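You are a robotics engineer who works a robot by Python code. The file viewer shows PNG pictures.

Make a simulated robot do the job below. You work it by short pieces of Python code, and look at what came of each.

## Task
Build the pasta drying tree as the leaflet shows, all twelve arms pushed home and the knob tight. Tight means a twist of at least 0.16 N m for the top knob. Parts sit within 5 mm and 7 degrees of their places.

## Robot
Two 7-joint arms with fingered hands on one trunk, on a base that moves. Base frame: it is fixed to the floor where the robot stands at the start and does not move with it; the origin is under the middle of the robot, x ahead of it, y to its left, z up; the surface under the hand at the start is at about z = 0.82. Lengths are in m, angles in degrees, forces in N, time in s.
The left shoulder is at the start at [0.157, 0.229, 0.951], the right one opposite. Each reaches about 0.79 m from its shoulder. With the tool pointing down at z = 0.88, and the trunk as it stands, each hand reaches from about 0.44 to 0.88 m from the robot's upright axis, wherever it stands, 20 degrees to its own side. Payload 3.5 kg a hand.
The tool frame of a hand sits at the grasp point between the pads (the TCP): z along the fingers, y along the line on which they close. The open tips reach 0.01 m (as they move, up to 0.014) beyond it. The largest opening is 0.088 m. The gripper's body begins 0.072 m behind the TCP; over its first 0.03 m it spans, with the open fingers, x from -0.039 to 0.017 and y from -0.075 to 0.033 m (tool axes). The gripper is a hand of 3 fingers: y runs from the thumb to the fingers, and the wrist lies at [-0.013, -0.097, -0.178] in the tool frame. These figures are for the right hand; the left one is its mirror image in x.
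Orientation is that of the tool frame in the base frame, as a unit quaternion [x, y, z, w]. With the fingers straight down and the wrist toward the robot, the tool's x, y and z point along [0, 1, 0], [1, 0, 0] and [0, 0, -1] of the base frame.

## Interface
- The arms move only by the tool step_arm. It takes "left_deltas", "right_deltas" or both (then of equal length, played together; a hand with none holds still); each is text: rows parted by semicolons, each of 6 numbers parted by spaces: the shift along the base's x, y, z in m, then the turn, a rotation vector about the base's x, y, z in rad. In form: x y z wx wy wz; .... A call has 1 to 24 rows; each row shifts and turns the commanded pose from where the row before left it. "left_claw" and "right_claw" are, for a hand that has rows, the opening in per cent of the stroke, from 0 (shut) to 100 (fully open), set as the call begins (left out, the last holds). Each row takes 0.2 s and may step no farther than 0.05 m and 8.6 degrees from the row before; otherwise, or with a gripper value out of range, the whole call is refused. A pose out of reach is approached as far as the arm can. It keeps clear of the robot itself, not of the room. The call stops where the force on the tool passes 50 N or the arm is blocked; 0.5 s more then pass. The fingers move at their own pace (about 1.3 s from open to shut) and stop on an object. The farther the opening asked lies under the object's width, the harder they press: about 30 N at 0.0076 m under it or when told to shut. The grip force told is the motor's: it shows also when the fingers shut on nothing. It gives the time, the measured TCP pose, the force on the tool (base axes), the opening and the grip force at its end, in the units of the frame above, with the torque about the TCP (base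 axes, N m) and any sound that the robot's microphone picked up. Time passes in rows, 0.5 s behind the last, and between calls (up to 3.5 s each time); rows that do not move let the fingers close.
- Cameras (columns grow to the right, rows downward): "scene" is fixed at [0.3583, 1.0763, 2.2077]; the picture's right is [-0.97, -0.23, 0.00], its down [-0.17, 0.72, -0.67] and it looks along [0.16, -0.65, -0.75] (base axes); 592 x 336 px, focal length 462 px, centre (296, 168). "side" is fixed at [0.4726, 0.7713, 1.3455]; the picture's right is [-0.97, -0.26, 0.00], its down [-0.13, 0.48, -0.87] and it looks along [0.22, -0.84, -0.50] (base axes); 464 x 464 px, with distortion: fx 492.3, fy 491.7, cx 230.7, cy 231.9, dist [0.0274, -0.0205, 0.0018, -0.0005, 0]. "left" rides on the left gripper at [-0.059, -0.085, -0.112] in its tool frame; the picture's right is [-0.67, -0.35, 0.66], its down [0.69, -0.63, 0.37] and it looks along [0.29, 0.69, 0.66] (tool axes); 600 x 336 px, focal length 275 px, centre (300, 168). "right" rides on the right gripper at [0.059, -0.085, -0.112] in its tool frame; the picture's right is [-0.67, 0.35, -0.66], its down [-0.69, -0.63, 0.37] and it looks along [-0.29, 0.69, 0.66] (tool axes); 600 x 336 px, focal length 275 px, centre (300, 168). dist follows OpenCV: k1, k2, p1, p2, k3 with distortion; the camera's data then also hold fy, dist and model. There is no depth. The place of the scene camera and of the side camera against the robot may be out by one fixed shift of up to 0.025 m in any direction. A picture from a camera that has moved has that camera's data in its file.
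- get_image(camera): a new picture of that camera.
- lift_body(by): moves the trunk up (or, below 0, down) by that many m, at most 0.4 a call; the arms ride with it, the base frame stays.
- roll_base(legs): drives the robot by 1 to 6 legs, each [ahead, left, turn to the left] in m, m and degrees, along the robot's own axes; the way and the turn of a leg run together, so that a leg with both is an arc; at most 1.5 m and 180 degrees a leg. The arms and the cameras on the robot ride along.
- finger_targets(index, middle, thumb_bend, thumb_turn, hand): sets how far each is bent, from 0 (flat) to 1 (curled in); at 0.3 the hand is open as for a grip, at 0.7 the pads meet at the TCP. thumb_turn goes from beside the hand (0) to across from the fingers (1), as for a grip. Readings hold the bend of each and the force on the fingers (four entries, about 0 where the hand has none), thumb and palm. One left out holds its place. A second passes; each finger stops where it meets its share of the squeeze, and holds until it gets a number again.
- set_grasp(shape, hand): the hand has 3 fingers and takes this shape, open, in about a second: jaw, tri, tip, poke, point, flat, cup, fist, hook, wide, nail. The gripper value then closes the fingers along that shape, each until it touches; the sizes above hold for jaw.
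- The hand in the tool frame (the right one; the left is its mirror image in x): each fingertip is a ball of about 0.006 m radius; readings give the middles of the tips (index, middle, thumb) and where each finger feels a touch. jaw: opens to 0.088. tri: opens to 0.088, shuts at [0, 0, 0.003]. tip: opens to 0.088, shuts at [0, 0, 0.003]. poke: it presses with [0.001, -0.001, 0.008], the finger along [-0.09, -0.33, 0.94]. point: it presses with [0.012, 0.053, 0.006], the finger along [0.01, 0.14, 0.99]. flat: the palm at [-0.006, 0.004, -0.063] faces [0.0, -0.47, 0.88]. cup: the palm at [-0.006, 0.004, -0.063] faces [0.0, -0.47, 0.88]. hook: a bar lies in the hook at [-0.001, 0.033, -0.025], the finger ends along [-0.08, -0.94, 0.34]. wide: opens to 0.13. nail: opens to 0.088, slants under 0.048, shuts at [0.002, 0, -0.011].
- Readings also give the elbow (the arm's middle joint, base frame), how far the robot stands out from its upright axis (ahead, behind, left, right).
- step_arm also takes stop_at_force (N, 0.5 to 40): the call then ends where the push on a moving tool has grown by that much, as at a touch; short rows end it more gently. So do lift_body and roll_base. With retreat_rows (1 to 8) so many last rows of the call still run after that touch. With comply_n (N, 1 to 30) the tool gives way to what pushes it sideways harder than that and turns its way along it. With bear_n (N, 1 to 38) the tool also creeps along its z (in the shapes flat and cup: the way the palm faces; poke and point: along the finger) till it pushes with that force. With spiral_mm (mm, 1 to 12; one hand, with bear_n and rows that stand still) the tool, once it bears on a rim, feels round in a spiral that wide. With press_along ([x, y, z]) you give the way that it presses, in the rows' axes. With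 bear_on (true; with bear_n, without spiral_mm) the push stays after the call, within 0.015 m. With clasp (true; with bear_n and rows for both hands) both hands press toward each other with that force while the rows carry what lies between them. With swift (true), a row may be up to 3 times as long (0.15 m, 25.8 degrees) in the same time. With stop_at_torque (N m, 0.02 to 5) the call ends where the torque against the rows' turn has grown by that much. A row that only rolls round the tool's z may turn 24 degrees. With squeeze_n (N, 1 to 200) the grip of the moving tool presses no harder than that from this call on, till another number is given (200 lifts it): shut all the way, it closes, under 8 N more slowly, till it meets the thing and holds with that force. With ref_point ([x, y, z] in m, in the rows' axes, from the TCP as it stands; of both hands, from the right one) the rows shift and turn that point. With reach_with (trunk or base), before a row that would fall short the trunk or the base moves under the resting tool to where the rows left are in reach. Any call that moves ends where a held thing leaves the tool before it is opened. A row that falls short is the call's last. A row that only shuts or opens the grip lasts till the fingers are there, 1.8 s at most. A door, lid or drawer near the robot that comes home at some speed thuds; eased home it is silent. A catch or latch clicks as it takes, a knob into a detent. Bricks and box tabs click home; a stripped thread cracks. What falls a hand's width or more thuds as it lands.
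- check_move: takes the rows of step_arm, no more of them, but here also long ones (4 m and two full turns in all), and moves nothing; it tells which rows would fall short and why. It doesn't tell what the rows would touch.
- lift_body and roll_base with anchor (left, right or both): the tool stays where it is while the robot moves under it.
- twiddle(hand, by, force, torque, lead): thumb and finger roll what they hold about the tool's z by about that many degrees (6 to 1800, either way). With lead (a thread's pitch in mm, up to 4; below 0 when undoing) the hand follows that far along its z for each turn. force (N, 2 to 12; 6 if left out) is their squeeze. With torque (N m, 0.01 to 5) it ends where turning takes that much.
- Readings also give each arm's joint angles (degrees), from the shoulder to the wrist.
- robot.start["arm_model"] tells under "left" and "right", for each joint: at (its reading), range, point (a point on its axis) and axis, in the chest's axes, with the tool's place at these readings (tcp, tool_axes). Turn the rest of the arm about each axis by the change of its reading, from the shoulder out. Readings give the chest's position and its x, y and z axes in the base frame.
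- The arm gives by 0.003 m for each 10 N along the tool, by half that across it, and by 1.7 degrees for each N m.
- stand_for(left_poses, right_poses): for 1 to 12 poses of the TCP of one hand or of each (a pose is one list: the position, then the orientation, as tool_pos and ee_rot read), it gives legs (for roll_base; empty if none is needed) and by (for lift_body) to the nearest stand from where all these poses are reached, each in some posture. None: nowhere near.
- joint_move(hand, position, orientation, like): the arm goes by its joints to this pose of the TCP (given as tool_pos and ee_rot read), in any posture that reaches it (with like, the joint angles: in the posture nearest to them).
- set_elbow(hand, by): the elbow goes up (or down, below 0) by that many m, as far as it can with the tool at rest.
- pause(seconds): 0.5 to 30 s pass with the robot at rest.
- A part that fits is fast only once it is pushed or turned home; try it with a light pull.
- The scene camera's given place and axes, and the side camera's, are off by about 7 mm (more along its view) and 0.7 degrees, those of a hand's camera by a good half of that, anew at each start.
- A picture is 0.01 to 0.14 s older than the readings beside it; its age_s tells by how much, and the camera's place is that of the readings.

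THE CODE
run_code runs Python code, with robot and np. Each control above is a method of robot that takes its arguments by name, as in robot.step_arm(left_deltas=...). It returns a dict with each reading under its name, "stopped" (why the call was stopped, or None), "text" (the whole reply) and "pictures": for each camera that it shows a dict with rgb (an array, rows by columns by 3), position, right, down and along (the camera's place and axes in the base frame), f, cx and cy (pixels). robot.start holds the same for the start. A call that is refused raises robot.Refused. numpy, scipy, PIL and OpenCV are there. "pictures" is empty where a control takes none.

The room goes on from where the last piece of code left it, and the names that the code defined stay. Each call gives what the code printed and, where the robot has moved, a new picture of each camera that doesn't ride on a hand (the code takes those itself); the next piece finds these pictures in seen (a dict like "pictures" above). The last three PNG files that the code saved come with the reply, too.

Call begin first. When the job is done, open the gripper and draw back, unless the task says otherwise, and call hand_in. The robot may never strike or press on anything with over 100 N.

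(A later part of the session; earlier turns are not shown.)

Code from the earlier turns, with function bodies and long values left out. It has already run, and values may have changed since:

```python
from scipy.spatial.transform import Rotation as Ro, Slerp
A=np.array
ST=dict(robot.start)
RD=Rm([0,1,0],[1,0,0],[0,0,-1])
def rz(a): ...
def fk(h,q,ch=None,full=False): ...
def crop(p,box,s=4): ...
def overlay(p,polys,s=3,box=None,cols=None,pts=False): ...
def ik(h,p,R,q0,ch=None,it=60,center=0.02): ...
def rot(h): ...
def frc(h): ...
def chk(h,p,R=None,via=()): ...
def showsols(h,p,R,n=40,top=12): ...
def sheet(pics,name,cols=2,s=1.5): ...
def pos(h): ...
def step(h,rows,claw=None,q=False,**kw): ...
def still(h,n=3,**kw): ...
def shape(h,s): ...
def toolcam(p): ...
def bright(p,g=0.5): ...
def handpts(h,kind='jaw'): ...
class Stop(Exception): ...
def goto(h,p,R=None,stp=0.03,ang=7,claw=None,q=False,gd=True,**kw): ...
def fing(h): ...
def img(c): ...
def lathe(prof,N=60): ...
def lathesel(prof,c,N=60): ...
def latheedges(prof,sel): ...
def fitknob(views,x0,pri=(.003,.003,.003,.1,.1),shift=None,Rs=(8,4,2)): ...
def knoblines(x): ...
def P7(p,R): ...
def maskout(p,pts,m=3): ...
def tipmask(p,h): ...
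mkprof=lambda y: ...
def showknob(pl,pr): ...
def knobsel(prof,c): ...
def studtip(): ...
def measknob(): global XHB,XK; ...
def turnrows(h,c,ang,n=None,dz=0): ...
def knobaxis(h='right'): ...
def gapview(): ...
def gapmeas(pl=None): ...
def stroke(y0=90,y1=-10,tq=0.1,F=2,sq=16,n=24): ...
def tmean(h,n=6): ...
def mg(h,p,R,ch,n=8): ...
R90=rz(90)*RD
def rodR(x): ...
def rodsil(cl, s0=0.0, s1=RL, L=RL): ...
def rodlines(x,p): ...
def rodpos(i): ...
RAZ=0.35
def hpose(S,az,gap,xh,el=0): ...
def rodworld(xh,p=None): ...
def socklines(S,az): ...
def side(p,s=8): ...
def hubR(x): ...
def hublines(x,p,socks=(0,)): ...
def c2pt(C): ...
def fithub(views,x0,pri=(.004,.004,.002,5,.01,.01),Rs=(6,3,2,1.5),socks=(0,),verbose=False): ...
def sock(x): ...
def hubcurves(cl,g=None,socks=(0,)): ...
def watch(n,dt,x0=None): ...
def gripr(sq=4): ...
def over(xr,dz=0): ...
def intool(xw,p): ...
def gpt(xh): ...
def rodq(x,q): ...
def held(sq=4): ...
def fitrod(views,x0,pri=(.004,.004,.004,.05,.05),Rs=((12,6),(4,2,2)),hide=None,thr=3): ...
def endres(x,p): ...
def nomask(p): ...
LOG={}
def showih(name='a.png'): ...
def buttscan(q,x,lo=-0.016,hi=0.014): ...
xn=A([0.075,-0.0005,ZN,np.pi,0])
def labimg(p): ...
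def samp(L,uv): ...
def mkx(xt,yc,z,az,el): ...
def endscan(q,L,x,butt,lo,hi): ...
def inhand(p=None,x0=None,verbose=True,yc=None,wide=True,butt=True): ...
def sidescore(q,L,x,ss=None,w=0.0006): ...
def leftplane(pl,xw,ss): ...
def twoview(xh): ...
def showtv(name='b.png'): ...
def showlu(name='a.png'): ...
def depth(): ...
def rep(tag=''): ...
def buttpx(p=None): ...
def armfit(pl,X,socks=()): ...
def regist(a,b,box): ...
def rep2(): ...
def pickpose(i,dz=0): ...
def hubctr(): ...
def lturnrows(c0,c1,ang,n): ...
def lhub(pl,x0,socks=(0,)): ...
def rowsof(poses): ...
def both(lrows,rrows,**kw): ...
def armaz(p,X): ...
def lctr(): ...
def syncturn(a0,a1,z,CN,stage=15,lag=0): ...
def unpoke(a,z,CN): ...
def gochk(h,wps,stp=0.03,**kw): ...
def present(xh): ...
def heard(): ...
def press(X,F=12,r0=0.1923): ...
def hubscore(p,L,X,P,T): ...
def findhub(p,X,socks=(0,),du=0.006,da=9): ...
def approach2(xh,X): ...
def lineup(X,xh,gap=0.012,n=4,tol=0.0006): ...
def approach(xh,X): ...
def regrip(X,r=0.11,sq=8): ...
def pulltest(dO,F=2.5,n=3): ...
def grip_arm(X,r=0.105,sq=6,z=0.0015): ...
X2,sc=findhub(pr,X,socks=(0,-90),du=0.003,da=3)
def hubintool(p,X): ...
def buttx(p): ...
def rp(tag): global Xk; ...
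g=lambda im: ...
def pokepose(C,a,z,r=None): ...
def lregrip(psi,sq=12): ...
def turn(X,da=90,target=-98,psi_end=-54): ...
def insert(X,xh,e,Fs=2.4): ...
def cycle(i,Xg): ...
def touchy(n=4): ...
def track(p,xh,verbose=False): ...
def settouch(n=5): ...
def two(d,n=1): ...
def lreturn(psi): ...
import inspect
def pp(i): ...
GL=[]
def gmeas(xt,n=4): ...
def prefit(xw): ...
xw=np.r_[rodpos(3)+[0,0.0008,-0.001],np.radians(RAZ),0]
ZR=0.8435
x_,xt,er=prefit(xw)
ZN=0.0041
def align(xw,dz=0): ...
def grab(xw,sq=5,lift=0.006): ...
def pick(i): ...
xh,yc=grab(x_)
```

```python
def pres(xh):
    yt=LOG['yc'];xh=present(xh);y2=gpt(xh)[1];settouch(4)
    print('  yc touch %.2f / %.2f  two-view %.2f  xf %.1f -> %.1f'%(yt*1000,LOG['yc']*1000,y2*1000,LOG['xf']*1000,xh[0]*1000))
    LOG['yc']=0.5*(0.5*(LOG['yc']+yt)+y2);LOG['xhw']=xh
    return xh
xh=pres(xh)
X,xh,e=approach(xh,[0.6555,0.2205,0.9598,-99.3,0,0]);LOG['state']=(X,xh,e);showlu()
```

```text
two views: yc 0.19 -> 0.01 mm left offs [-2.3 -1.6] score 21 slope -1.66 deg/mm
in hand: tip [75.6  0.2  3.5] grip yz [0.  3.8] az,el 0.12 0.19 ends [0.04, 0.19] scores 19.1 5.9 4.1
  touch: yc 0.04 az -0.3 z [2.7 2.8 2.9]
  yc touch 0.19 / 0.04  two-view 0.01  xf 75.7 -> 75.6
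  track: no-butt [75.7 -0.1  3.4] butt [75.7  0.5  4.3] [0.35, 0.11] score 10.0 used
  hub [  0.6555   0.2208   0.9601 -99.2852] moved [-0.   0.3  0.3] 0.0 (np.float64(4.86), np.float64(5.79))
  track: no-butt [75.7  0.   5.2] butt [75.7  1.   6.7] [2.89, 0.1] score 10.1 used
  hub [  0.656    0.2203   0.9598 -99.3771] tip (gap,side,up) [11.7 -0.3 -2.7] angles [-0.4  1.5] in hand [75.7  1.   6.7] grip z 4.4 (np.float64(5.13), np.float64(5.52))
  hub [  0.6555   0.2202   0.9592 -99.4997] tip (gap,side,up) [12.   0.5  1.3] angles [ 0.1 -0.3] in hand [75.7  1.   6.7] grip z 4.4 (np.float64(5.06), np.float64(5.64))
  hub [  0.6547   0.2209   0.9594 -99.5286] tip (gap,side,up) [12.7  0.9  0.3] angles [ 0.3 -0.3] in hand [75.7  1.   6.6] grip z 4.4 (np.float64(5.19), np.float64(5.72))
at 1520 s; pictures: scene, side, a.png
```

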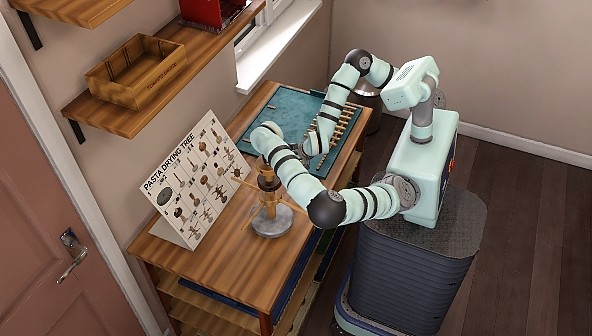

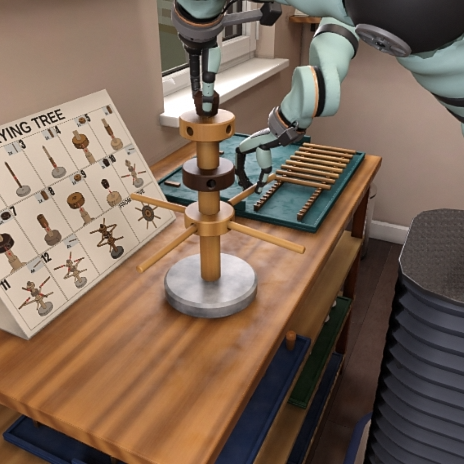

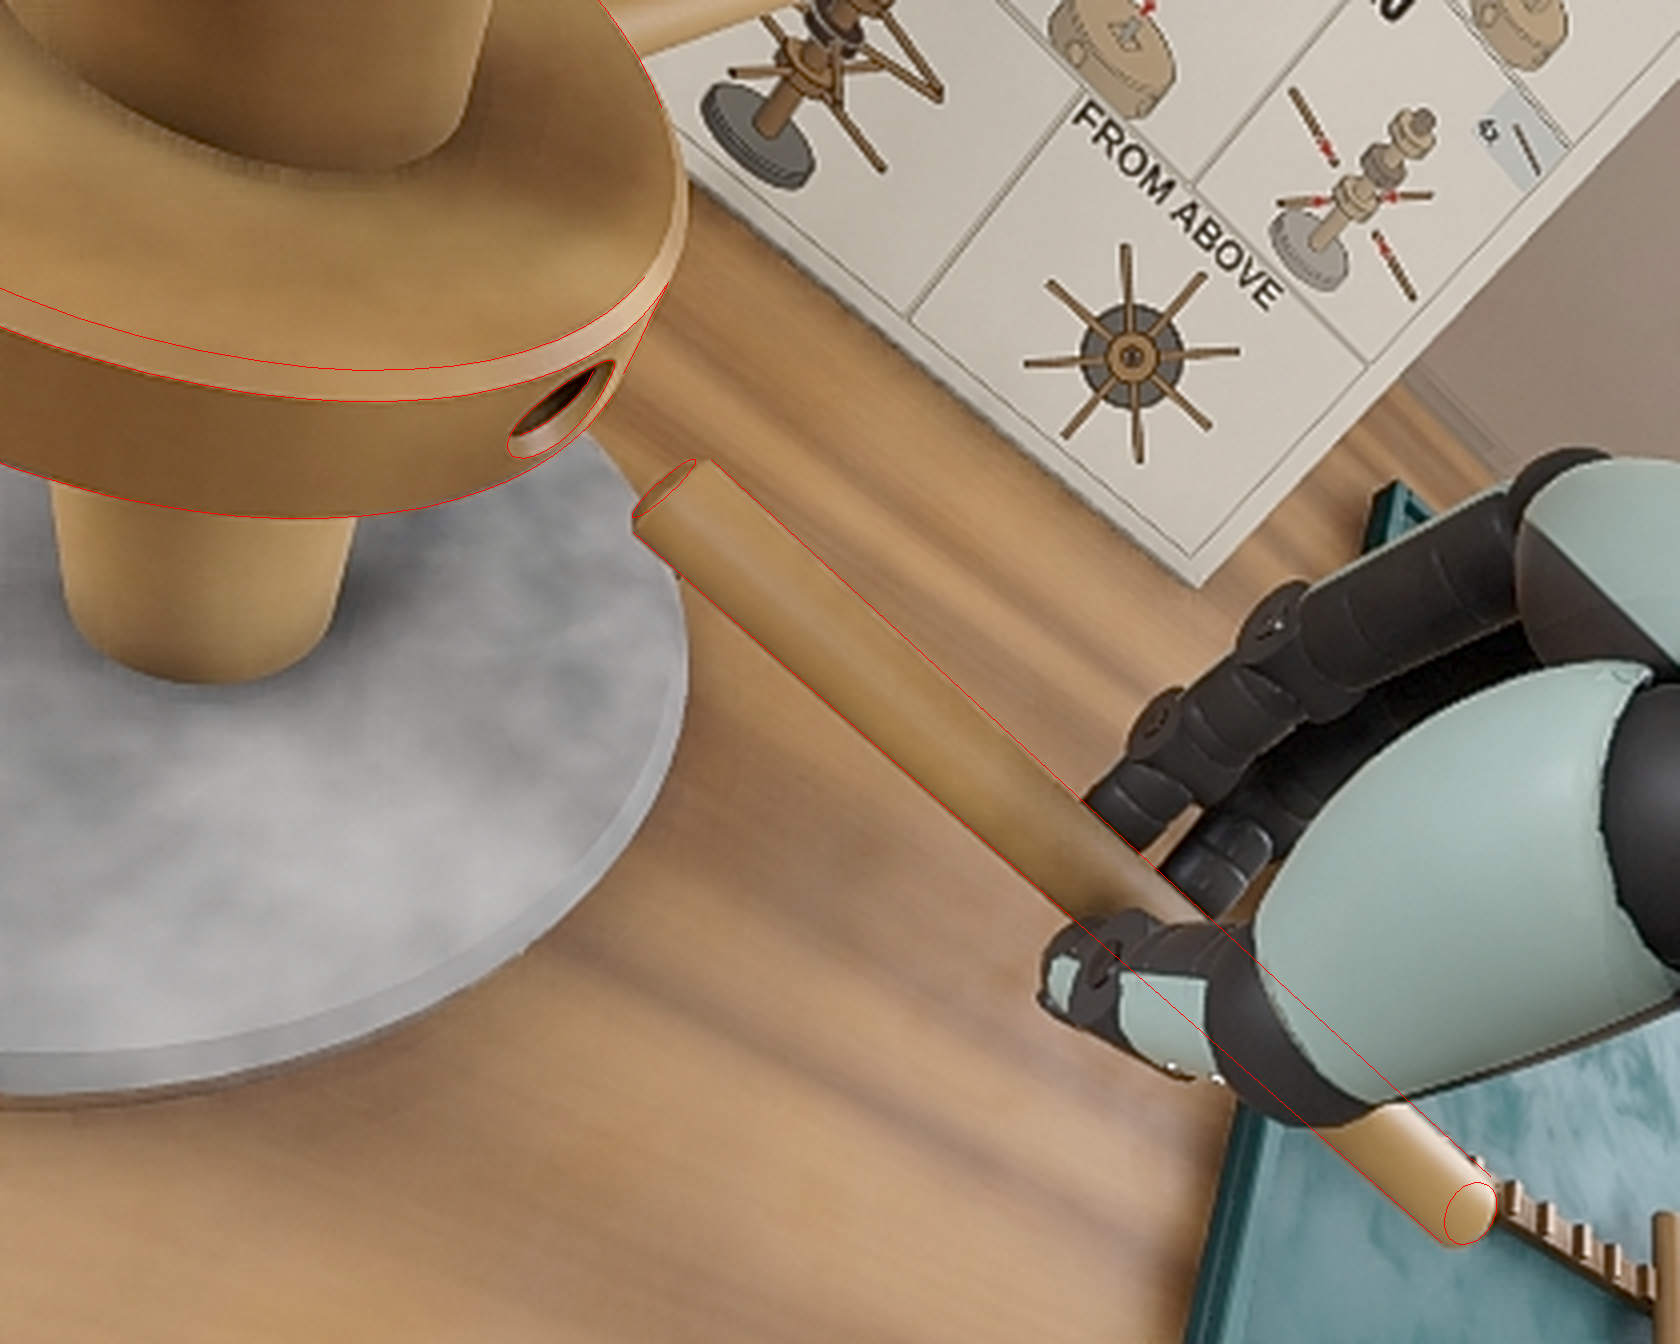

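```python
insert(X,xh,e)
sheet([bright(LOG[k],0.7) for k in('in','home','after')],'a.png',cols=2,s=1.5)
```

```text
right t=1523 pos [0.6356 0.1074 0.9634] ypr [-8.5  0.2  1.9] F [-0.1  0.2 -0.4] T [ 0.   -0.01 -0.02] open 0.0087 grip 5.0 q [138, 12, -113, 96, 106, -67, 140] STOPPED: stopped in row 11 (right hand): the force on the tool changed by as much as was asked; the commanded pose now lies on the row's line, as far along as the tool got | stops so far: 1
  in depth 0.8 Fax -0.2 F [-0.1  0.2 -0.4] left [-0.4  0.2  0.5] [2.7, 1.7, 4.4] []
Traceback (most recent call last):
  File "code196", line 1, in <module>
    insert(X,xh,e)
    ~~~~~~^^^^^^^^
  File "code174", line 11, in insert
    step('right',[np.r_[-dI*0.003,0,0,0]]*4,q=True);raise Stop('missed')
                                                    ^^^^^^^^^^^^^^^^^^^^
Stop: missed
at 1524 s; pictures: scene, side
```

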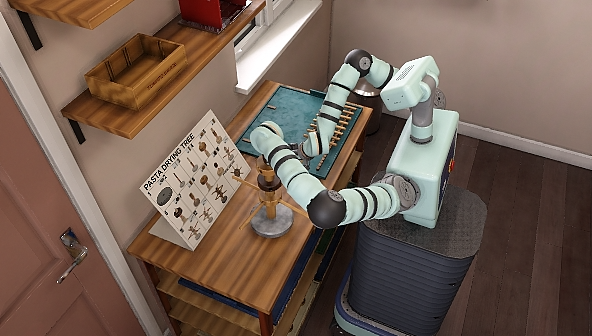

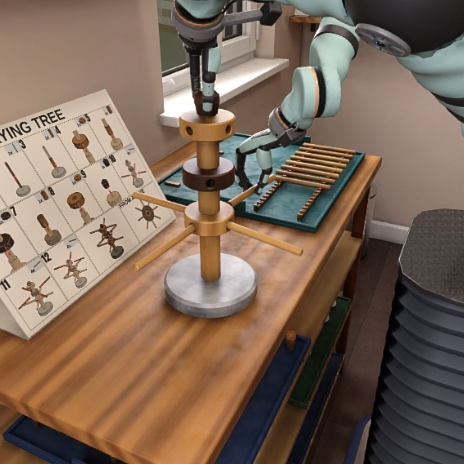

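```python
p=LOG['in'];xh1=track(p,xh,True);xw=rodworld(xh1,p);p2=maskout(p,np.concatenate(rodlines(xw,p)),2);X1,sc=findhub(p2,X,du=0.0024,da=4.5)
print(X1,sc,(hubR(X1).inv().apply(xw[:3]-sock(X1))*1000).round(1))
i1=overlay(bright(p,0.7),hublines(X1,p)+rodlines(xw,p),6,box=(100,60,260,200),cols=['red']);i0=crop(bright(p,0.7),(100,60,260,200),6)
p=img('right');i2=crop(bright(p,0.7),(100,60,260,200),6)
sheet([i0,i1,i2],'a.png',cols=2,s=1);print(held(5),ST['right_finger forces'])
```

```text
track: no-butt [75.7  0.9  6.7] butt [75.7  0.6  6.2] [2.6, 0.06] score 11.0 used
[  0.656    0.2204   0.9603 -88.7139   0.0018  -0.003 ] (np.float64(5.03), np.float64(3.67)) [-2.1 -9.4 -0.4]
True [2.6, 1.8, 0.0, 0.0, 4.4, 0.1]
at 1524 s; pictures: a.png
```

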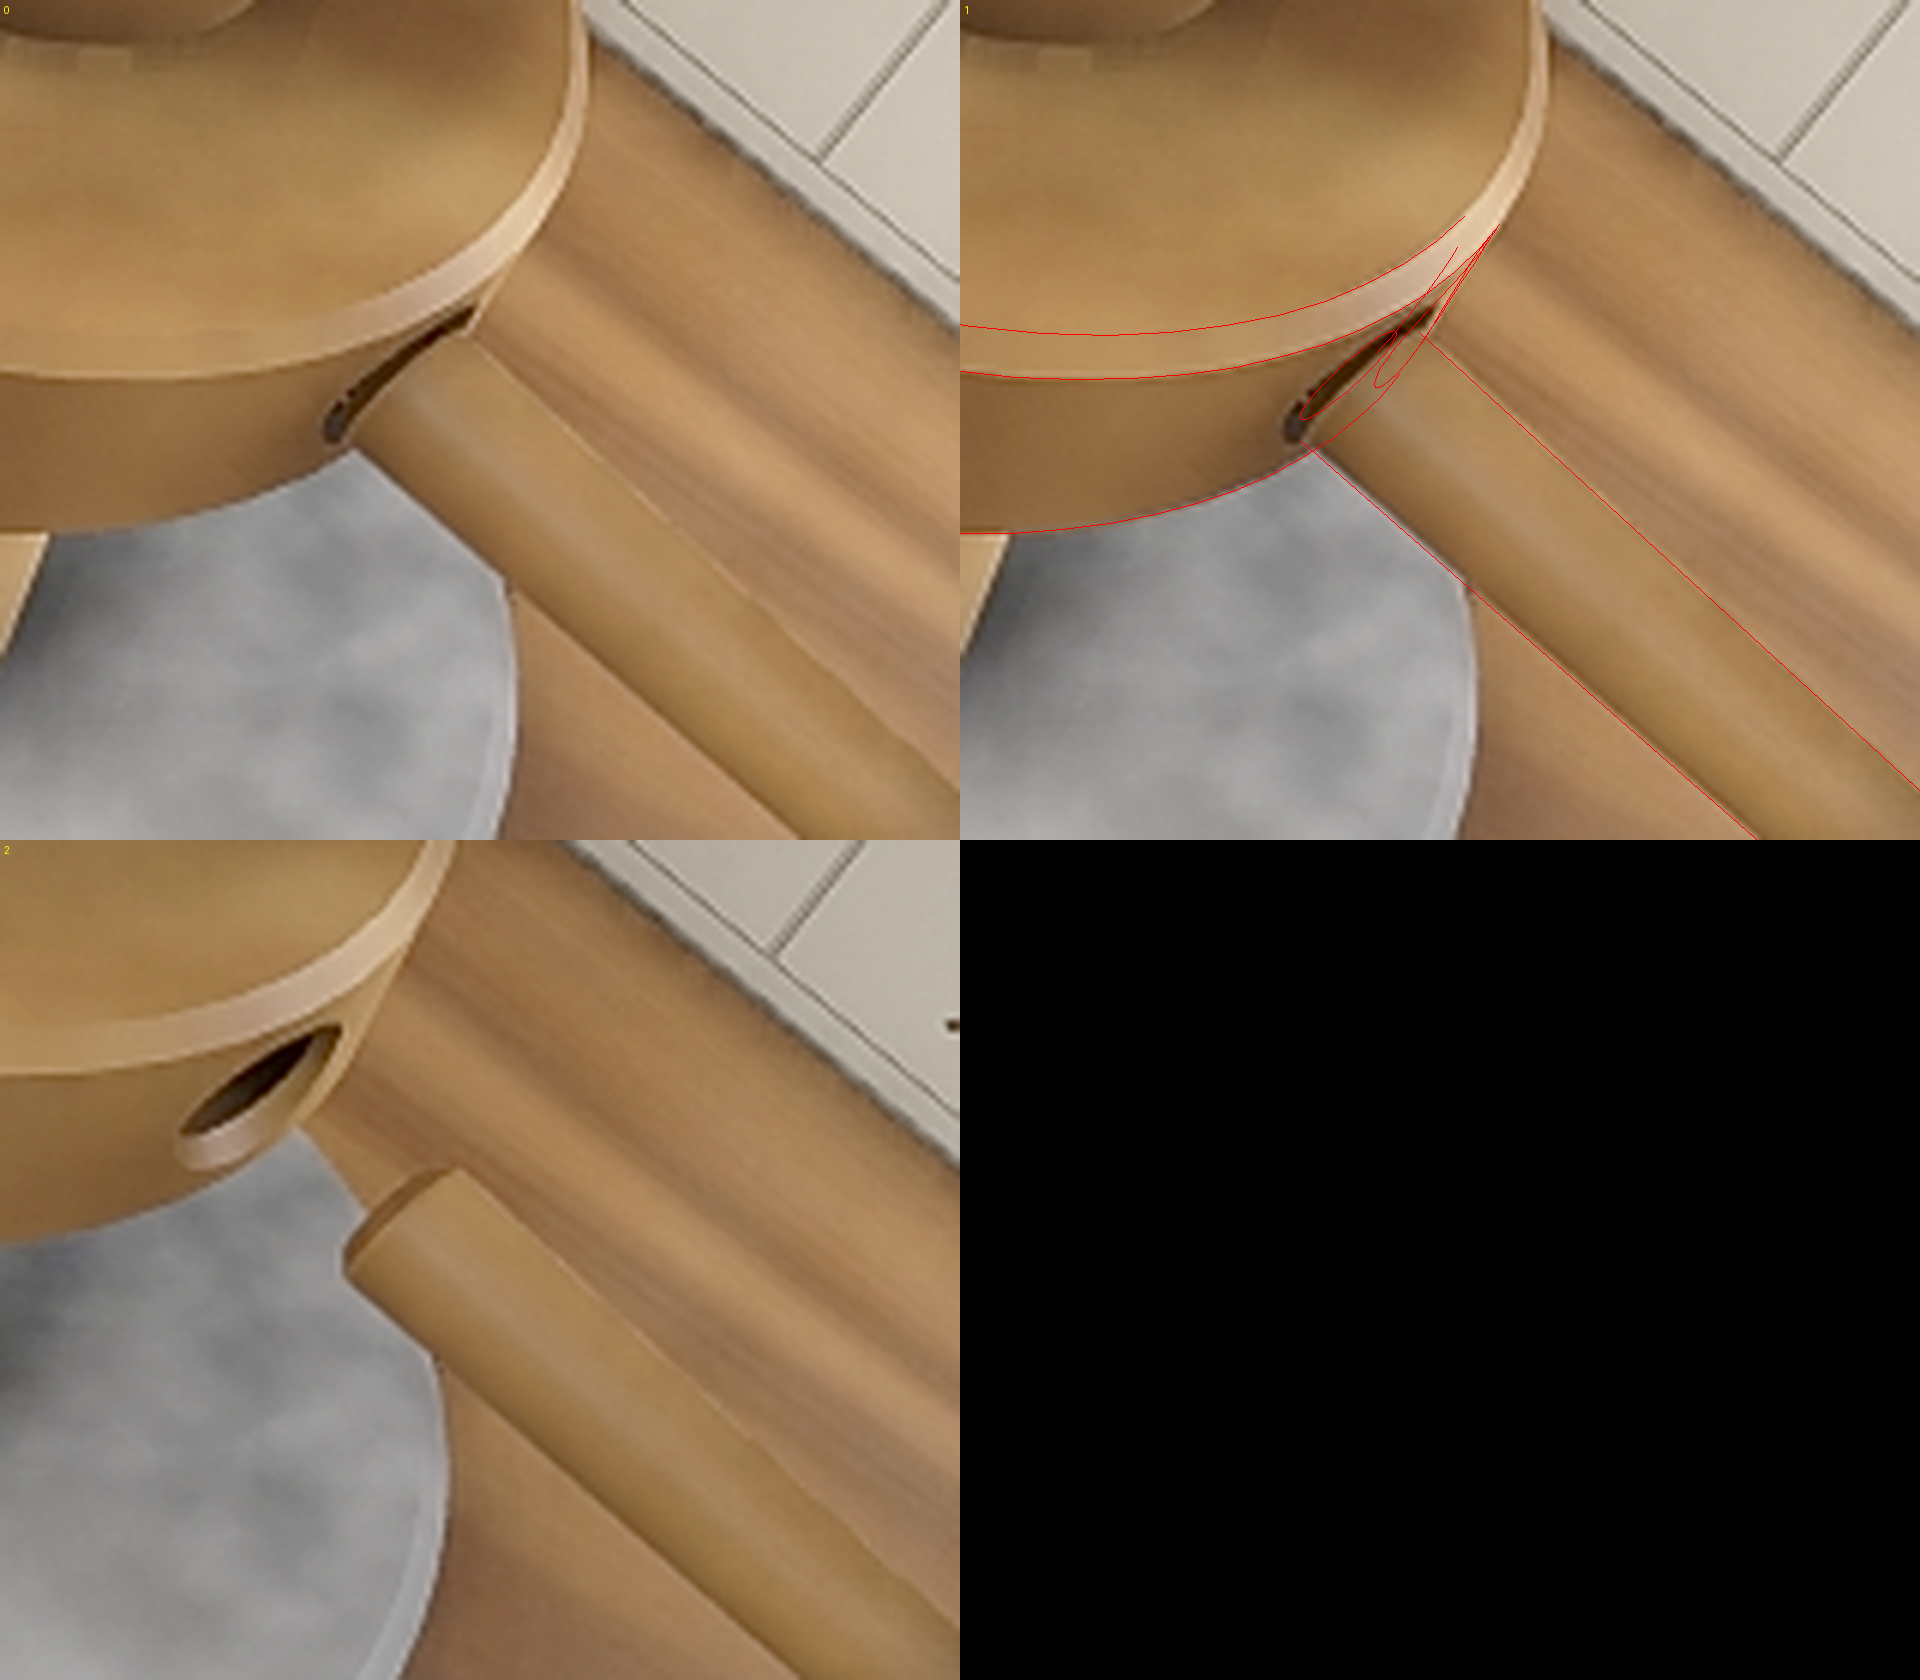

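```python
def insert(X,xh,e,Fs=2.4):
    dI=-hubR(X).apply([1,0,0]);P00=pos('right').copy();gap0=e[0]
    dep=lambda:(pos('right')-P00)@dI-gap0
    fax=lambda:-frc('right')@dI
    def rp(tag): print('  %s depth %.1f Fax %.1f'%(tag,1000*dep(),fax()),'F',frc('right').round(1),'left',frc('left').round(1),[ST['right_finger forces'][k] for k in(0,1,4)],heard())
    if np.hypot(*e[1:])>0.0016: raise Stop('not lined up')
    side=-hubR(X).apply([0,e[1],e[2]]);n=int(round((gap0+0.007)/0.0015))
    rows=[np.r_[dI*(gap0+0.007)/n+(side*0.7/3 if k<3 else 0),0,0,0] for k in range(n)]
    r=step('right',rows+[np.zeros(6)]*2,stop_at_force=2.2,q=True);rp('in')
    for k in range(4):
        if not(r['stopped'] and fax()<1.4 and held(5) and dep()<0.006): break
        n=max(2,int(round((0.007-dep())/0.001)));r=step('right',[np.r_[dI*0.001,0,0,0]]*n+[np.zeros(6)]*2,stop_at_force=2.2,q=True);rp('on')
    LOG['in']=img('right')
    if (r['stopped'] and dep()<0.006) or fax()>1.8:
        step('right',[np.r_[-dI*(0.012+dep())/4,0,0,0]]*4,q=True);raise Stop('missed')
    for k in range(3):
        n=int((0.0215-dep())/0.002)
        if n<1 or fax()>1.8: break
        r=step('right',[np.r_[dI*0.002,0,0,0]]*n+[np.zeros(6)]*2,stop_at_force=3,q=True);rp('slide')
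        if not r['stopped']: break
    for k in range(8):
        if fax()>Fs and dep()>0.0225 or dep()>0.0275: break
        step('right',[np.r_[dI*0.00075,0,0,0]]*2+[np.zeros(6)]*2,q=True);rp('push')
    if dep()<0.021: raise Stop('stuck')
    LOG['home']=img('right');still('right',2,claw=45,q=True)
    goto('right',pos('right')+[0,0,0.03]-dI*0.012,stp=0.01,stop_at_force=3,q=True);LOG['after']=img('right')
X,xh,e=lineup(X+[0,0,0,-2,0,0],xh,n=3,tol=0.0009);LOG['state']=(X,xh,e)
insert(X,xh,e)
sheet([bright(LOG[k],0.7) for k in('in','home','after')],'a.png',cols=2,s=1.5)
```

```text
hub [   0.656     0.2213    0.9598 -101.7721] tip (gap,side,up) [11.8  0.2 -0.7] angles [ 2.8 -0.5] in hand [75.7  0.6  6.2] grip z 4.4 (np.float64(5.19), np.float64(5.73))
  hub [   0.6554    0.2211    0.9596 -101.6073] tip (gap,side,up) [11.1  0.2  0.3] angles [-0.1 -0.1] in hand [75.7  0.6  6.1] grip z 4.3 (np.float64(5.11), np.float64(5.45))
  in depth 7.5 Fax -0.3 F [ 0.4  0.3 -0.6] left [-0.9  0.1 -0.6] [2.7, 1.9, 4.5] []
  slide depth 20.0 Fax -0.7 F [1.  0.5 0.4] left [ 1.   0.3 -0.5] [2.9, 1.9, 4.4] []
  push depth 21.1 Fax 0.3 F [-0.4 -0.3  0.6] left [-0.3 -0.5 -0.2] [2.6, 1.8, 4.4] []
  push depth 22.7 Fax 0.0 F [-0.1 -0.   0.2] left [ 0.   0.4 -0.5] [2.8, 1.8, 4.5] []
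  push depth 24.2 Fax 0.8 F [-0.8 -0.7 -1.2] left [ 0.   0.8 -0.9] [2.9, 1.9, 4.8] []
  push depth 25.6 Fax 1.6 F [-0.3 -1.6 -0.4] left [ 0.   0.9 -0.4] [2.6, 2.1, 4.8] []
  push depth 27.2 Fax 2.1 F [-1.7 -1.8  0.2] left [-0.3  0.7 -0.3] [1.7, 0.9, 2.8] []
  push depth 28.6 Fax 2.1 F [-0.2 -2.1  0.2] left [-0.8  1.4 -0.8] [2.0, 1.2, 3.0] []
at 1539 s; pictures: scene, side, a.png
```

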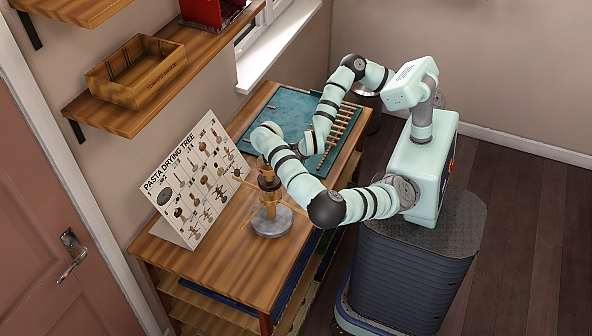

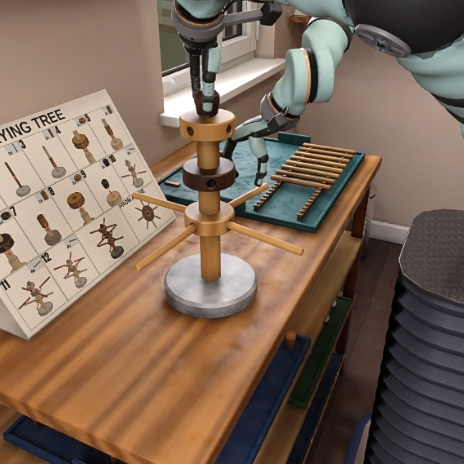

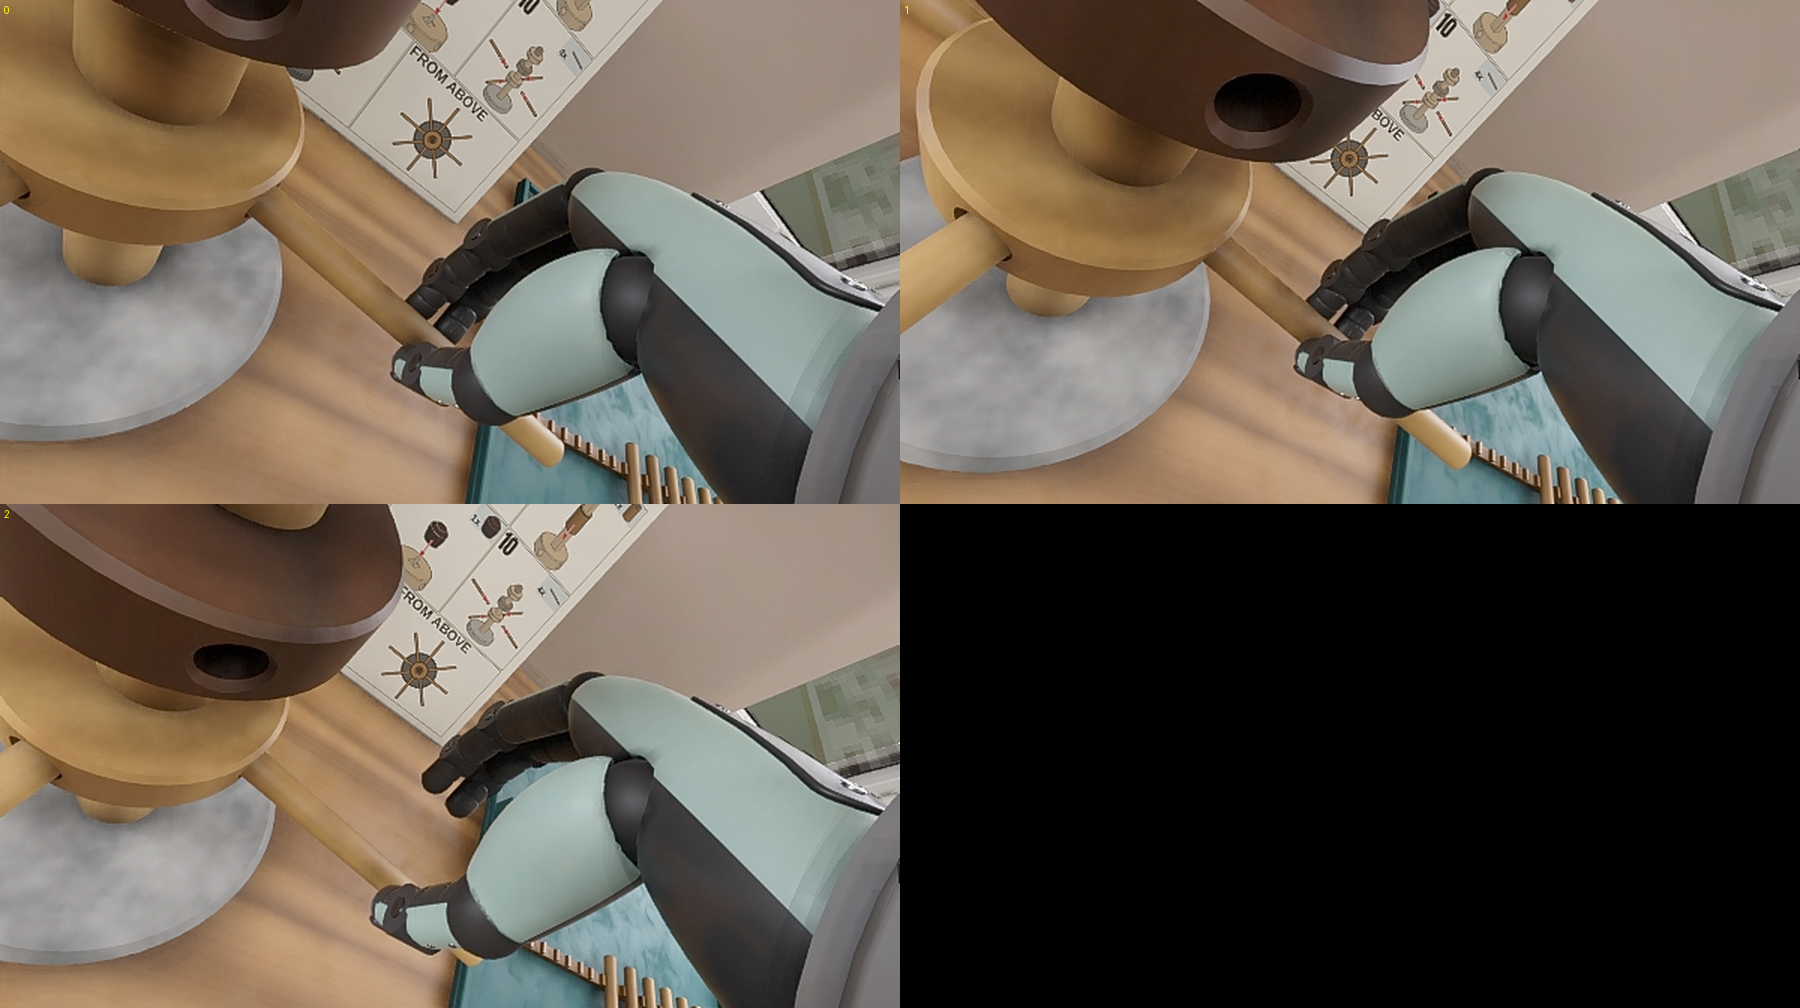

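```python
print(X)
turn(X,da=45)
pl=LOG['turn'];Xt=lhub(pl,[0.6558,0.2215,1.1113,125.5,0,0],socks=(0,90));print(Xt)
overlay(bright(pl,0.7),hublines(Xt,pl),2,cols=['red']).save('a.png')
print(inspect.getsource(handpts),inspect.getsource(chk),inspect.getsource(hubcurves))
```

```text
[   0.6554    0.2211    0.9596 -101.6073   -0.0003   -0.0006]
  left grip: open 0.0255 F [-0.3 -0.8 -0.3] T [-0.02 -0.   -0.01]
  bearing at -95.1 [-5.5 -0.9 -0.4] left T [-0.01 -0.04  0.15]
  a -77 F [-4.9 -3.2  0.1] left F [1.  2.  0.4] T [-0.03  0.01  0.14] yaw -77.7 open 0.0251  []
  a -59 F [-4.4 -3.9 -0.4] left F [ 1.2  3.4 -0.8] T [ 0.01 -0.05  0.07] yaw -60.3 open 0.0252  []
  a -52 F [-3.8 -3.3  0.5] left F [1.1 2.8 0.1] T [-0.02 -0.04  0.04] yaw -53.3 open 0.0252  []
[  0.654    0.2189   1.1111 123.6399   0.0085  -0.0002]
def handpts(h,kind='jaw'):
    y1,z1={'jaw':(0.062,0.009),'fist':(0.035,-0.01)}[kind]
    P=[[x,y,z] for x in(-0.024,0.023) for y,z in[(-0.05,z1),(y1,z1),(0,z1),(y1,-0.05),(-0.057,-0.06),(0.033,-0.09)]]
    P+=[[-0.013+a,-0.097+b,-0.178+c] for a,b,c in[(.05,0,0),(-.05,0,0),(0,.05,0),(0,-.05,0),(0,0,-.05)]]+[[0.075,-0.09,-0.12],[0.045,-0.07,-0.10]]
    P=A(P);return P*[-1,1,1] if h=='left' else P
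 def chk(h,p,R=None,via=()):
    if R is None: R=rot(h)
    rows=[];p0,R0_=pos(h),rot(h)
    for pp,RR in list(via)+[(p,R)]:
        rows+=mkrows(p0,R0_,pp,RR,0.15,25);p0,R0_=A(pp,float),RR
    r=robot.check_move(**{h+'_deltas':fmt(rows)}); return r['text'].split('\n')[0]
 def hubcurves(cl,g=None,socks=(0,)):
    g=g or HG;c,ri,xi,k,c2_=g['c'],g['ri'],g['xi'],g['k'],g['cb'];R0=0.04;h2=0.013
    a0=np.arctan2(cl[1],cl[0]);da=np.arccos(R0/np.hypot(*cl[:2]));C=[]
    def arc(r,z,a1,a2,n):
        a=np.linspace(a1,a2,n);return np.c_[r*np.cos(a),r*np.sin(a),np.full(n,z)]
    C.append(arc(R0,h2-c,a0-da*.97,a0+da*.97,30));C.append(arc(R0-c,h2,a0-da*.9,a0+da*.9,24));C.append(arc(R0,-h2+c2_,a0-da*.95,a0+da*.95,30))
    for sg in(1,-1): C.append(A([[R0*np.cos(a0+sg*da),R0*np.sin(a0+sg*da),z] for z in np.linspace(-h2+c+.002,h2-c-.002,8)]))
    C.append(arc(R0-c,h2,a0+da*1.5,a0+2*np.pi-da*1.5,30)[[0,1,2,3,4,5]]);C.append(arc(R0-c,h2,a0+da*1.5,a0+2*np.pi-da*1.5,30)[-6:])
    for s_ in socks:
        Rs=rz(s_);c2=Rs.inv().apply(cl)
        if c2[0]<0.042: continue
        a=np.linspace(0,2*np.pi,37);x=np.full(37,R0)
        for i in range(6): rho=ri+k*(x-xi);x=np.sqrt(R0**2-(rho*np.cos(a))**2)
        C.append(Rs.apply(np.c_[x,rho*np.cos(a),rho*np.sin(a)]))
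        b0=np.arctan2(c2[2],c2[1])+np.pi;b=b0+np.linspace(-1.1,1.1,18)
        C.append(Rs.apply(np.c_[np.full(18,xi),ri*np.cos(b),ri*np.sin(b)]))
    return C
at 1570 s; pictures: scene, side, a.png
```

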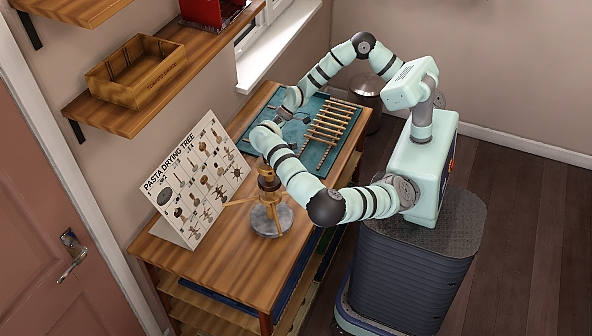

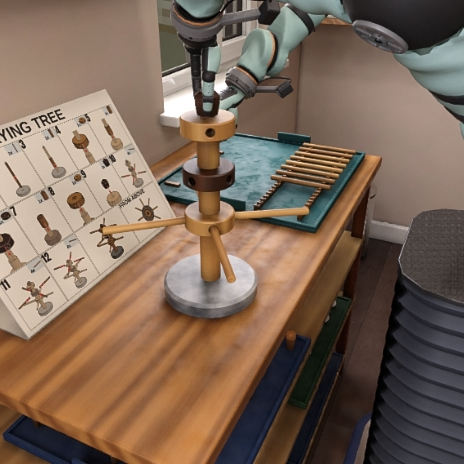

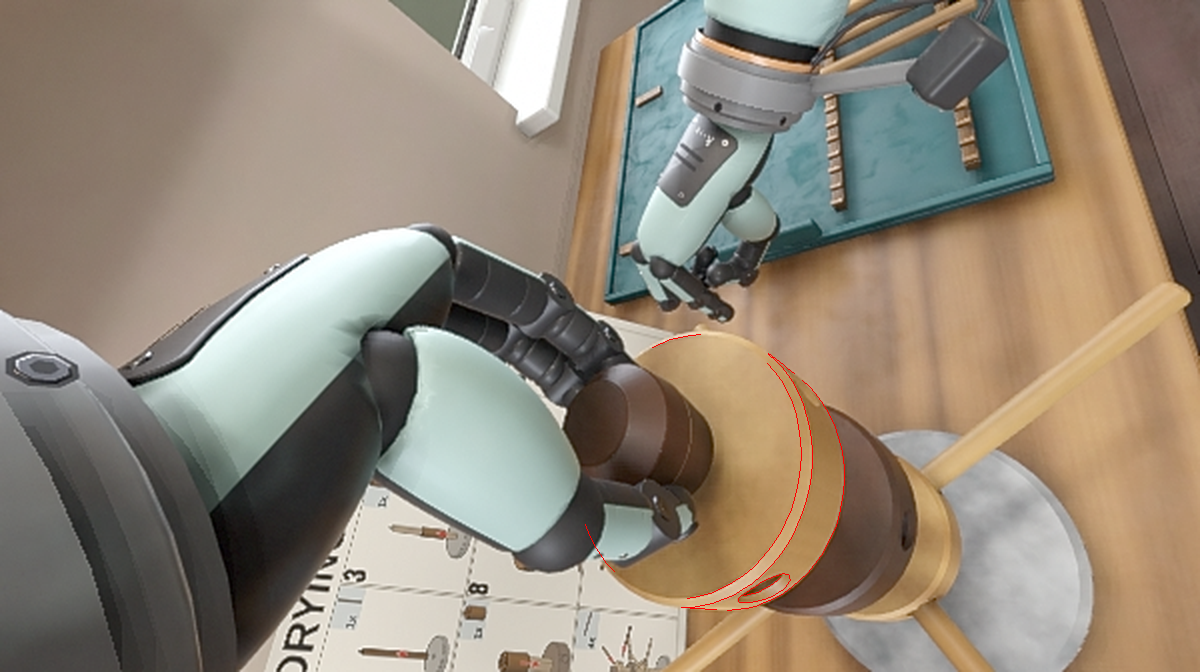

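```python
def carry2(xh,X):
    yt=LOG['yc'];p_,R_=hpose(sock(X),X[3],0.028,xh);dO=rz(X[3]).apply([1,0,0]);P=pos('right').copy()
    w0=(P+[0,0,0.022],rot('right'));w1=(A([0.645,max(P[1],-0.16),0.885]),R90);w2=(A([0.64,-0.10,p_[2]-0.05]),R90);w3=(p_+dO*0.06,R_);w4=(p_+dO*0.015,R_)
    t_=chk('right',p_,R_,via=[w0,w1,w2,w3,w4])
    if 'every row' not in t_: print(t_);raise Stop('reach')
    goto('right',*w0,stp=0.011,q=True,stop_at_force=4);goto('right',*w1,stp=0.025,q=True)
    if not held(5): raise Stop('hold lost')
    settouch(4);y2=LOG['yc'];xh,q=inhand(None,xh,yc=0.5*(yt+y2),wide=False)
    if not held(5) or not 0.0026<gpt(xh)[2]<0.0056: raise Stop('unsteady')
    goto('right',*w2,stp=0.025,q=True);goto('right',*w3,stp=0.02,ang=6,q=True)
    if not held(5): raise Stop('hold lost')
    goto('right',*w4,stp=0.015,q=True);goto('right',p_,R_,stp=0.008,stop_at_force=3,q=True)
    settouch(4);LOG['yc']=(yt+y2+LOG['yc'])/3;LOG['xhw']=xh
    return xh
Xg=A([0.6555,0.2205,1.0355,-101.4,0,0])
xh=pick(4);xh=carry2(xh,Xg)
p=img('right');xh=track(p,xh,True);p2=maskout(p,np.concatenate(rodlines(rodworld(xh,p),p)),2);X2,sc=findhub(p2,Xg);LOG['lu']=(X2,xh,p2);print(X2,sc);showlu()
```

```text
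rod 4 off mm [-1.3 -1.2 -0. ] 1.49 [0.35, 1.24]
  before closing: off mm [-0.5 -0.1  0.7] ends [0.47, 0.58]
  before closing: off mm [-0.6 -0.1  0.6] ends [0.75, 0.39]
  before closing: off mm [-1.  -0.  -0.1] ends [0.8, 0.38]
  grip: TCP z 0.8472 touch z [2.9 3.  2.9] yc -0.1 image z 3.9 tip [75.   1.7  4.3] az,el [ 1.4 -0.3] [0.18, 0.18] [2.7, 2.9, 5.5]
  grip: TCP z 0.8534 touch z [2.8 3.2 2.9] yc -0.0 image z 4.1 tip [75.   2.1  6. ] az,el [ 1.6 -1.5] [1.89, 0.16] [2.7, 3.0, 5.6]
right hand would fall short: row 7 (row 7: the arm would meet the robot's body; short by 0.029 m and 22.0 degrees; another posture of the arm reaches the last pose; with reach_with the robot looks for a place from which the rows are in reach)
Traceback (most recent call last):
  File "code200", line 16, in <module>
    xh=pick(4);xh=carry2(xh,Xg)
                  ~~~~~~^^^^^^^
  File "code200", line 5, in carry2
    if 'every row' not in t_: print(t_);raise Stop('reach')
                                        ^^^^^^^^^^^^^^^^^^^
Stop: reach
at 1588 s; pictures: scene, side
```

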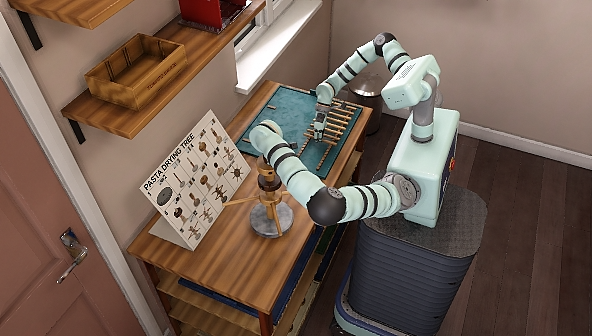

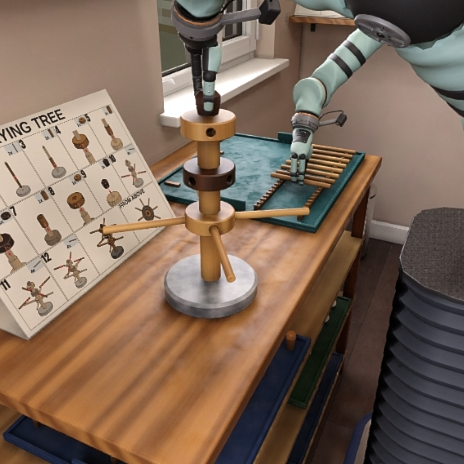

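```python
xh=LOG['xh'];print(xh,ST['trunk travel left (down, up)'],ST['chest position'])
def paths(X,xh):
    p_,R_=hpose(sock(X),X[3],0.028,xh);pe,Re=hpose(sock(X),X[3],-0.03,xh);dO=rz(X[3]).apply([1,0,0]);P=pos('right').copy()
    w0=(P+[0,0,0.022],rot('right'));w1=(A([0.645,max(P[1],-0.16),0.885]),R90);z=p_[2]
    R30=rz(30)*RD
    C={'a':[(A([0.66,-0.05,z-0.02]),R90),(A([0.66,0.02,z]),R30),(p_+dO*0.02,R_)],
       'b':[(A([0.70,-0.05,z-0.02]),R90),(A([0.68,0.03,z]),R30),(p_+dO*0.015,R_)],
       'c':[(A([0.645,0.0,z]),R90),(p_+dO*0.02,R_)],
       'd':[(A([0.645,-0.05,0.885]),R90),(A([0.645,-0.03,0.9]),R30),(A([0.645,0.0,z]),R30),(p_+dO*0.01,R_)]}
    for k,v in C.items(): print(k,chk('right',pe,Re,via=[w0,w1]+v+[(p_,R_)]))
paths(Xg,xh)
print('tier3');paths(Xg+[0,0,0.076,0,0,0],xh)
for az in(-95,-90,-85):
    print(az);paths(A([*Xg[:3],az,0,0]),xh)
```

```text
[ 0.075   0.0021  0.006   3.1702 -0.0264] [-0.218, 0.236] [0.1971, -0.0399, 1.1372]
a right hand would fall short: row 7, 8, 9, 10, 11 (row 7: joint 3, 7 at its end (1 is at the shoulder); short by 0.003 m and 4.0 degrees; another posture of the arm reaches the last pose; with reach_with the robot looks for a place from which the rows are in reach)
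b right hand would fall short: row 7, 8, 9, 10, 11 (row 7: joint 3, 7 at its end (1 is at the shoulder); short by 0.003 m and 3.0 degrees; another posture of the arm reaches the last pose; with reach_with the robot looks for a place from which the rows are in reach)
c right hand would fall short: row 7, 8, 9, 10 (row 7: the arm would meet the robot's body; short by 0.009 m and 14.0 degrees; another posture of the arm reaches the last pose; with reach_with the robot looks for a place from which the rows are in reach)
d right hand would fall short: row 9 (row 9: the arm would meet the robot's body; short by 0.006 m and 3.0 degrees; another posture of the arm reaches the last pose; with reach_with the robot looks for a place from which the rows are in reach)
tier3
a right hand would fall short: row 7, 8, 9, 10, 11 (row 7: joint 3, 7 at its end (1 is at the shoulder); short by 0.002 m and 3.0 degrees; another posture of the arm reaches the last pose; with reach_with the robot looks for a place from which the rows are in reach)
b right hand would fall short: row 8, 9, 10, 11 (row 8: joint 3, 7 at its end (1 is at the shoulder); short by 0.033 m and 21.0 degrees; another posture of the arm reaches the last pose; with reach_with the robot looks for a place from which the rows are in reach)
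c right hand would fall short: row 7, 8, 9, 10 (row 7: joint 1, 3, 7 at its end (1 is at the shoulder); short by 0.013 m and 20.0 degrees; another posture of the arm reaches the last pose; with reach_with the robot looks for a place from which the rows are in reach)
d every row is in reach
-95
a right hand would fall short: row 7, 8, 9, 10, 11 (row 7: joint 3, 7 at its end (1 is at the shoulder); short by 0.003 m and 4.0 degrees; another posture of the arm reaches the last pose; with reach_with the robot looks for a place from which the rows are in reach)
b right hand would fall short: row 7, 8, 9, 10, 11 (row 7: joint 3, 7 at its end (1 is at the shoulder); short by 0.003 m and 3.0 degrees; another posture of the arm reaches the last pose; with reach_with the robot looks for a place from which the rows are in reach)
c right hand would fall short: row 7, 8, 9, 10 (row 7: joint 3, 7 at its end (1 is at the shoulder); short by 0.003 m and 8.0 degrees; another posture of the arm reaches the last pose; with reach_with the robot looks for a place from which the rows are in reach)
d every row is in reach
-90
a right hand would fall short: row 7, 8, 9, 10, 11 (row 7: joint 3, 7 at its end (1 is at the shoulder); short by 0.003 m and 4.0 degrees; another posture of the arm reaches the last pose; with reach_with the robot looks for a place from which the rows are in reach)
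b right hand would fall short: row 7, 8, 9, 10, 11 (row 7: joint 3, 7 at its end (1 is at the shoulder); short by 0.003 m and 3.0 degrees; another posture of the arm reaches the last pose; with reach_with the robot looks for a place from which the rows are in reach)
c right hand would fall short: row 7, 8, 9, 10 (row 7: joint 3, 7 at its end (1 is at the shoulder); short by 0.003 m and 6.0 degrees; another posture of the arm reaches the last pose; with reach_with the robot looks for a place from which the rows are in reach)
d every row is in reach
-85
a right hand would fall short: row 7, 8, 9, 10 (row 7: joint 3, 7 at its end (1 is at the shoulder); short by 0.003 m and 4.0 degrees; another posture of the arm reaches the last pose; with reach_with the robot looks for a place from which the rows are in reach)
b right hand would fall short: row 7, 8, 9, 10 (row 7: joint 3, 7 at its end (1 is at the shoulder); short by 0.003 m and 3.0 degrees; another posture of the arm reaches the last pose; with reach_with the robot looks for a place from which the rows are in reach)
c right hand would fall short: row 8, 9, 10 (row 8: joint 3, 7 at its end (1 is at the shoulder); short by 0.016 m and 23.0 degrees; another posture of the arm reaches the last pose; with reach_with the robot looks for a place from which the rows are in reach)
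d every row is in reach
at 1588 s; pictures: scene, side
```

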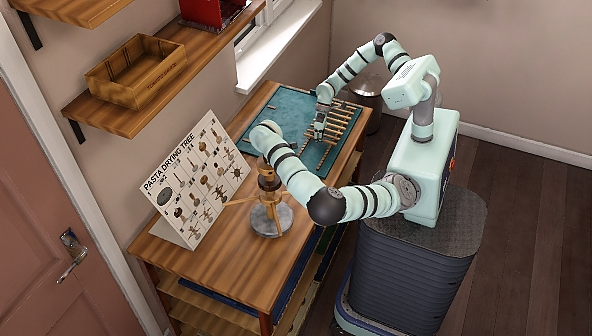

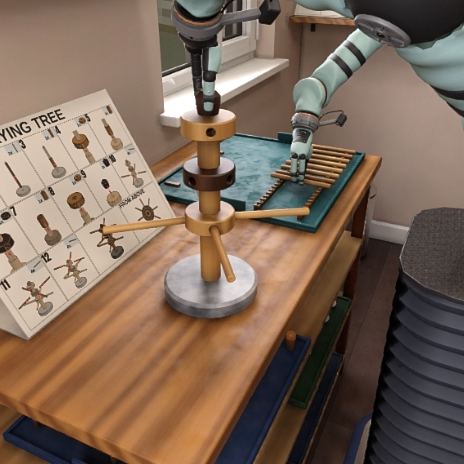

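```python
for z in(0.9598,1.0355,1.1115):
    X_=A([*Xg[:2],z,-99,0,0]);p_,R_=hpose(sock(X_),X_[3],0.012,xh);print('z',z);showsols('right',p_,R_,n=40,top=7)
def follow(wps,q0=None):
    q=A(q0 if q0 is not None else ST['right_joint angles'],float);p0,R0_=pos('right'),rot('right')
    for p1,R1 in wps:
        sl=Slerp([0,1],Ro.concatenate([R0_,R1]))
        for t in np.linspace(0,1,15)[1:]: q,e,m=ik('right',p0+(p1-p0)*t,sl(t),q,center=0)
        print(p1.round(3),q.round(),round(m),round(e,4),fk('right',q,None,True)[2][3].round(2));p0,R0_=p1,R1
p_,R_=hpose(sock(Xg),Xg[3],0.028,xh);z=p_[2];R30=rz(30)*RD;P=pos('right');dO=rz(Xg[3]).apply([1,0,0])
follow([(A([0.645,-0.16,0.885]),R90),(A([0.645,-0.05,0.885]),R90),(A([0.645,-0.03,0.9]),R30),(A([0.645,0.0,z]),R30),(p_+dO*0.01,R_),hpose(sock(Xg),Xg[3],-0.03,xh)])
```

```text
z 0.9598
32 [ 136.   15. -112.   98.  103.  -69.  140.] [ 0.5  -0.14  1.31]
25 [  99.   18.  -75.   98.   95. -121.  147.] [ 0.56 -0.2   1.15]
23 [ 147.    9. -124.   98.  -99.   53.  -73.] [ 0.46 -0.1   1.34]
23 [  86.   12.  -61.   98.   93. -140.  149.] [ 0.55 -0.19  1.08]
19 [ 150.    6. -128.   97.  112.  -47.  132.] [ 0.44 -0.08  1.35]
17 [ 112.   20.  -88.   98. -147.  103.  -99.] [ 0.55 -0.19  1.21]
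12 [  81.    9.  -56.   98.  152.  148. -150.] [ 0.54 -0.18  1.05]
z 1.0355
33 [126.  24. -91.  97. 109. -97. 139.] [ 0.52 -0.19  1.29]
27 [ 112.   22.  -75.   97.  107. -117.  145.] [ 0.55 -0.2   1.23]
22 [ 101.   18.  -63.   97.  107. -135.  150.] [ 0.56 -0.19  1.17]
20 [ 117.   23.  -80.   97. -144.  110. -109.] [ 0.54 -0.2   1.25]
16 [ 154.   15. -122.   97.  122.  -56.  122.] [ 0.43 -0.12  1.38]
11 [ 159.   11. -128.   96.  -76.   48.  -89.] [ 0.4  -0.1   1.39]
4 [  93.   12.  -54.   96.  160.  154. -153.] [ 0.55 -0.18  1.12]
z 1.1115
37 [ 133.   27.  -87.   92. -123.  101. -110.] [ 0.5  -0.19  1.33]
32 [ 122.   25.  -74.   92.  117. -118.  140.] [ 0.53 -0.2   1.28]
25 [ 145.   26. -102.   92. -104.   83. -103.] [ 0.46 -0.18  1.37]
23 [ 110.   19.  -59.   92.  118. -140.  149.] [ 0.55 -0.19  1.22]
15 [ 155.   22. -114.   92.  130.  -69.  116.] [ 0.43 -0.15  1.4 ]
14 [ 118.   24.  -69.   92. -150.  124. -125.] [ 0.54 -0.2   1.26]
[ 0.645 -0.16   0.885] [ 112.   63. -127.  103.  -29.   35.   87.] 20 0.0 [ 0.49 -0.4   1.25]
[ 0.645 -0.05   0.885] [ 115.   46. -124.  100.  -24.   25.  100.] 23 0.0001 [ 0.53 -0.32  1.25]
[ 0.645 -0.03   0.9  ] [ 138.   26. -143.  117.   27.  -27.  150.] 4 0.0 [ 0.5  -0.2   1.33]
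[0.645 0.    1.04 ] [ 165.   22. -147.  114.   32.    2.  145.] 0 0.0257 [ 0.39 -0.15  1.42]
[0.625 0.07  1.04 ] [ 170.  -17. -147.  110.   44.   36.  172.] 0 0.2567 [0.34 0.01 1.32]
[0.639 0.137 1.04 ] [ 170.  -23. -147.   95.   43.   46.  172.] 0 0.263 [0.33 0.03 1.3 ]
at 1588 s; pictures: none, as the robot has not moved
```

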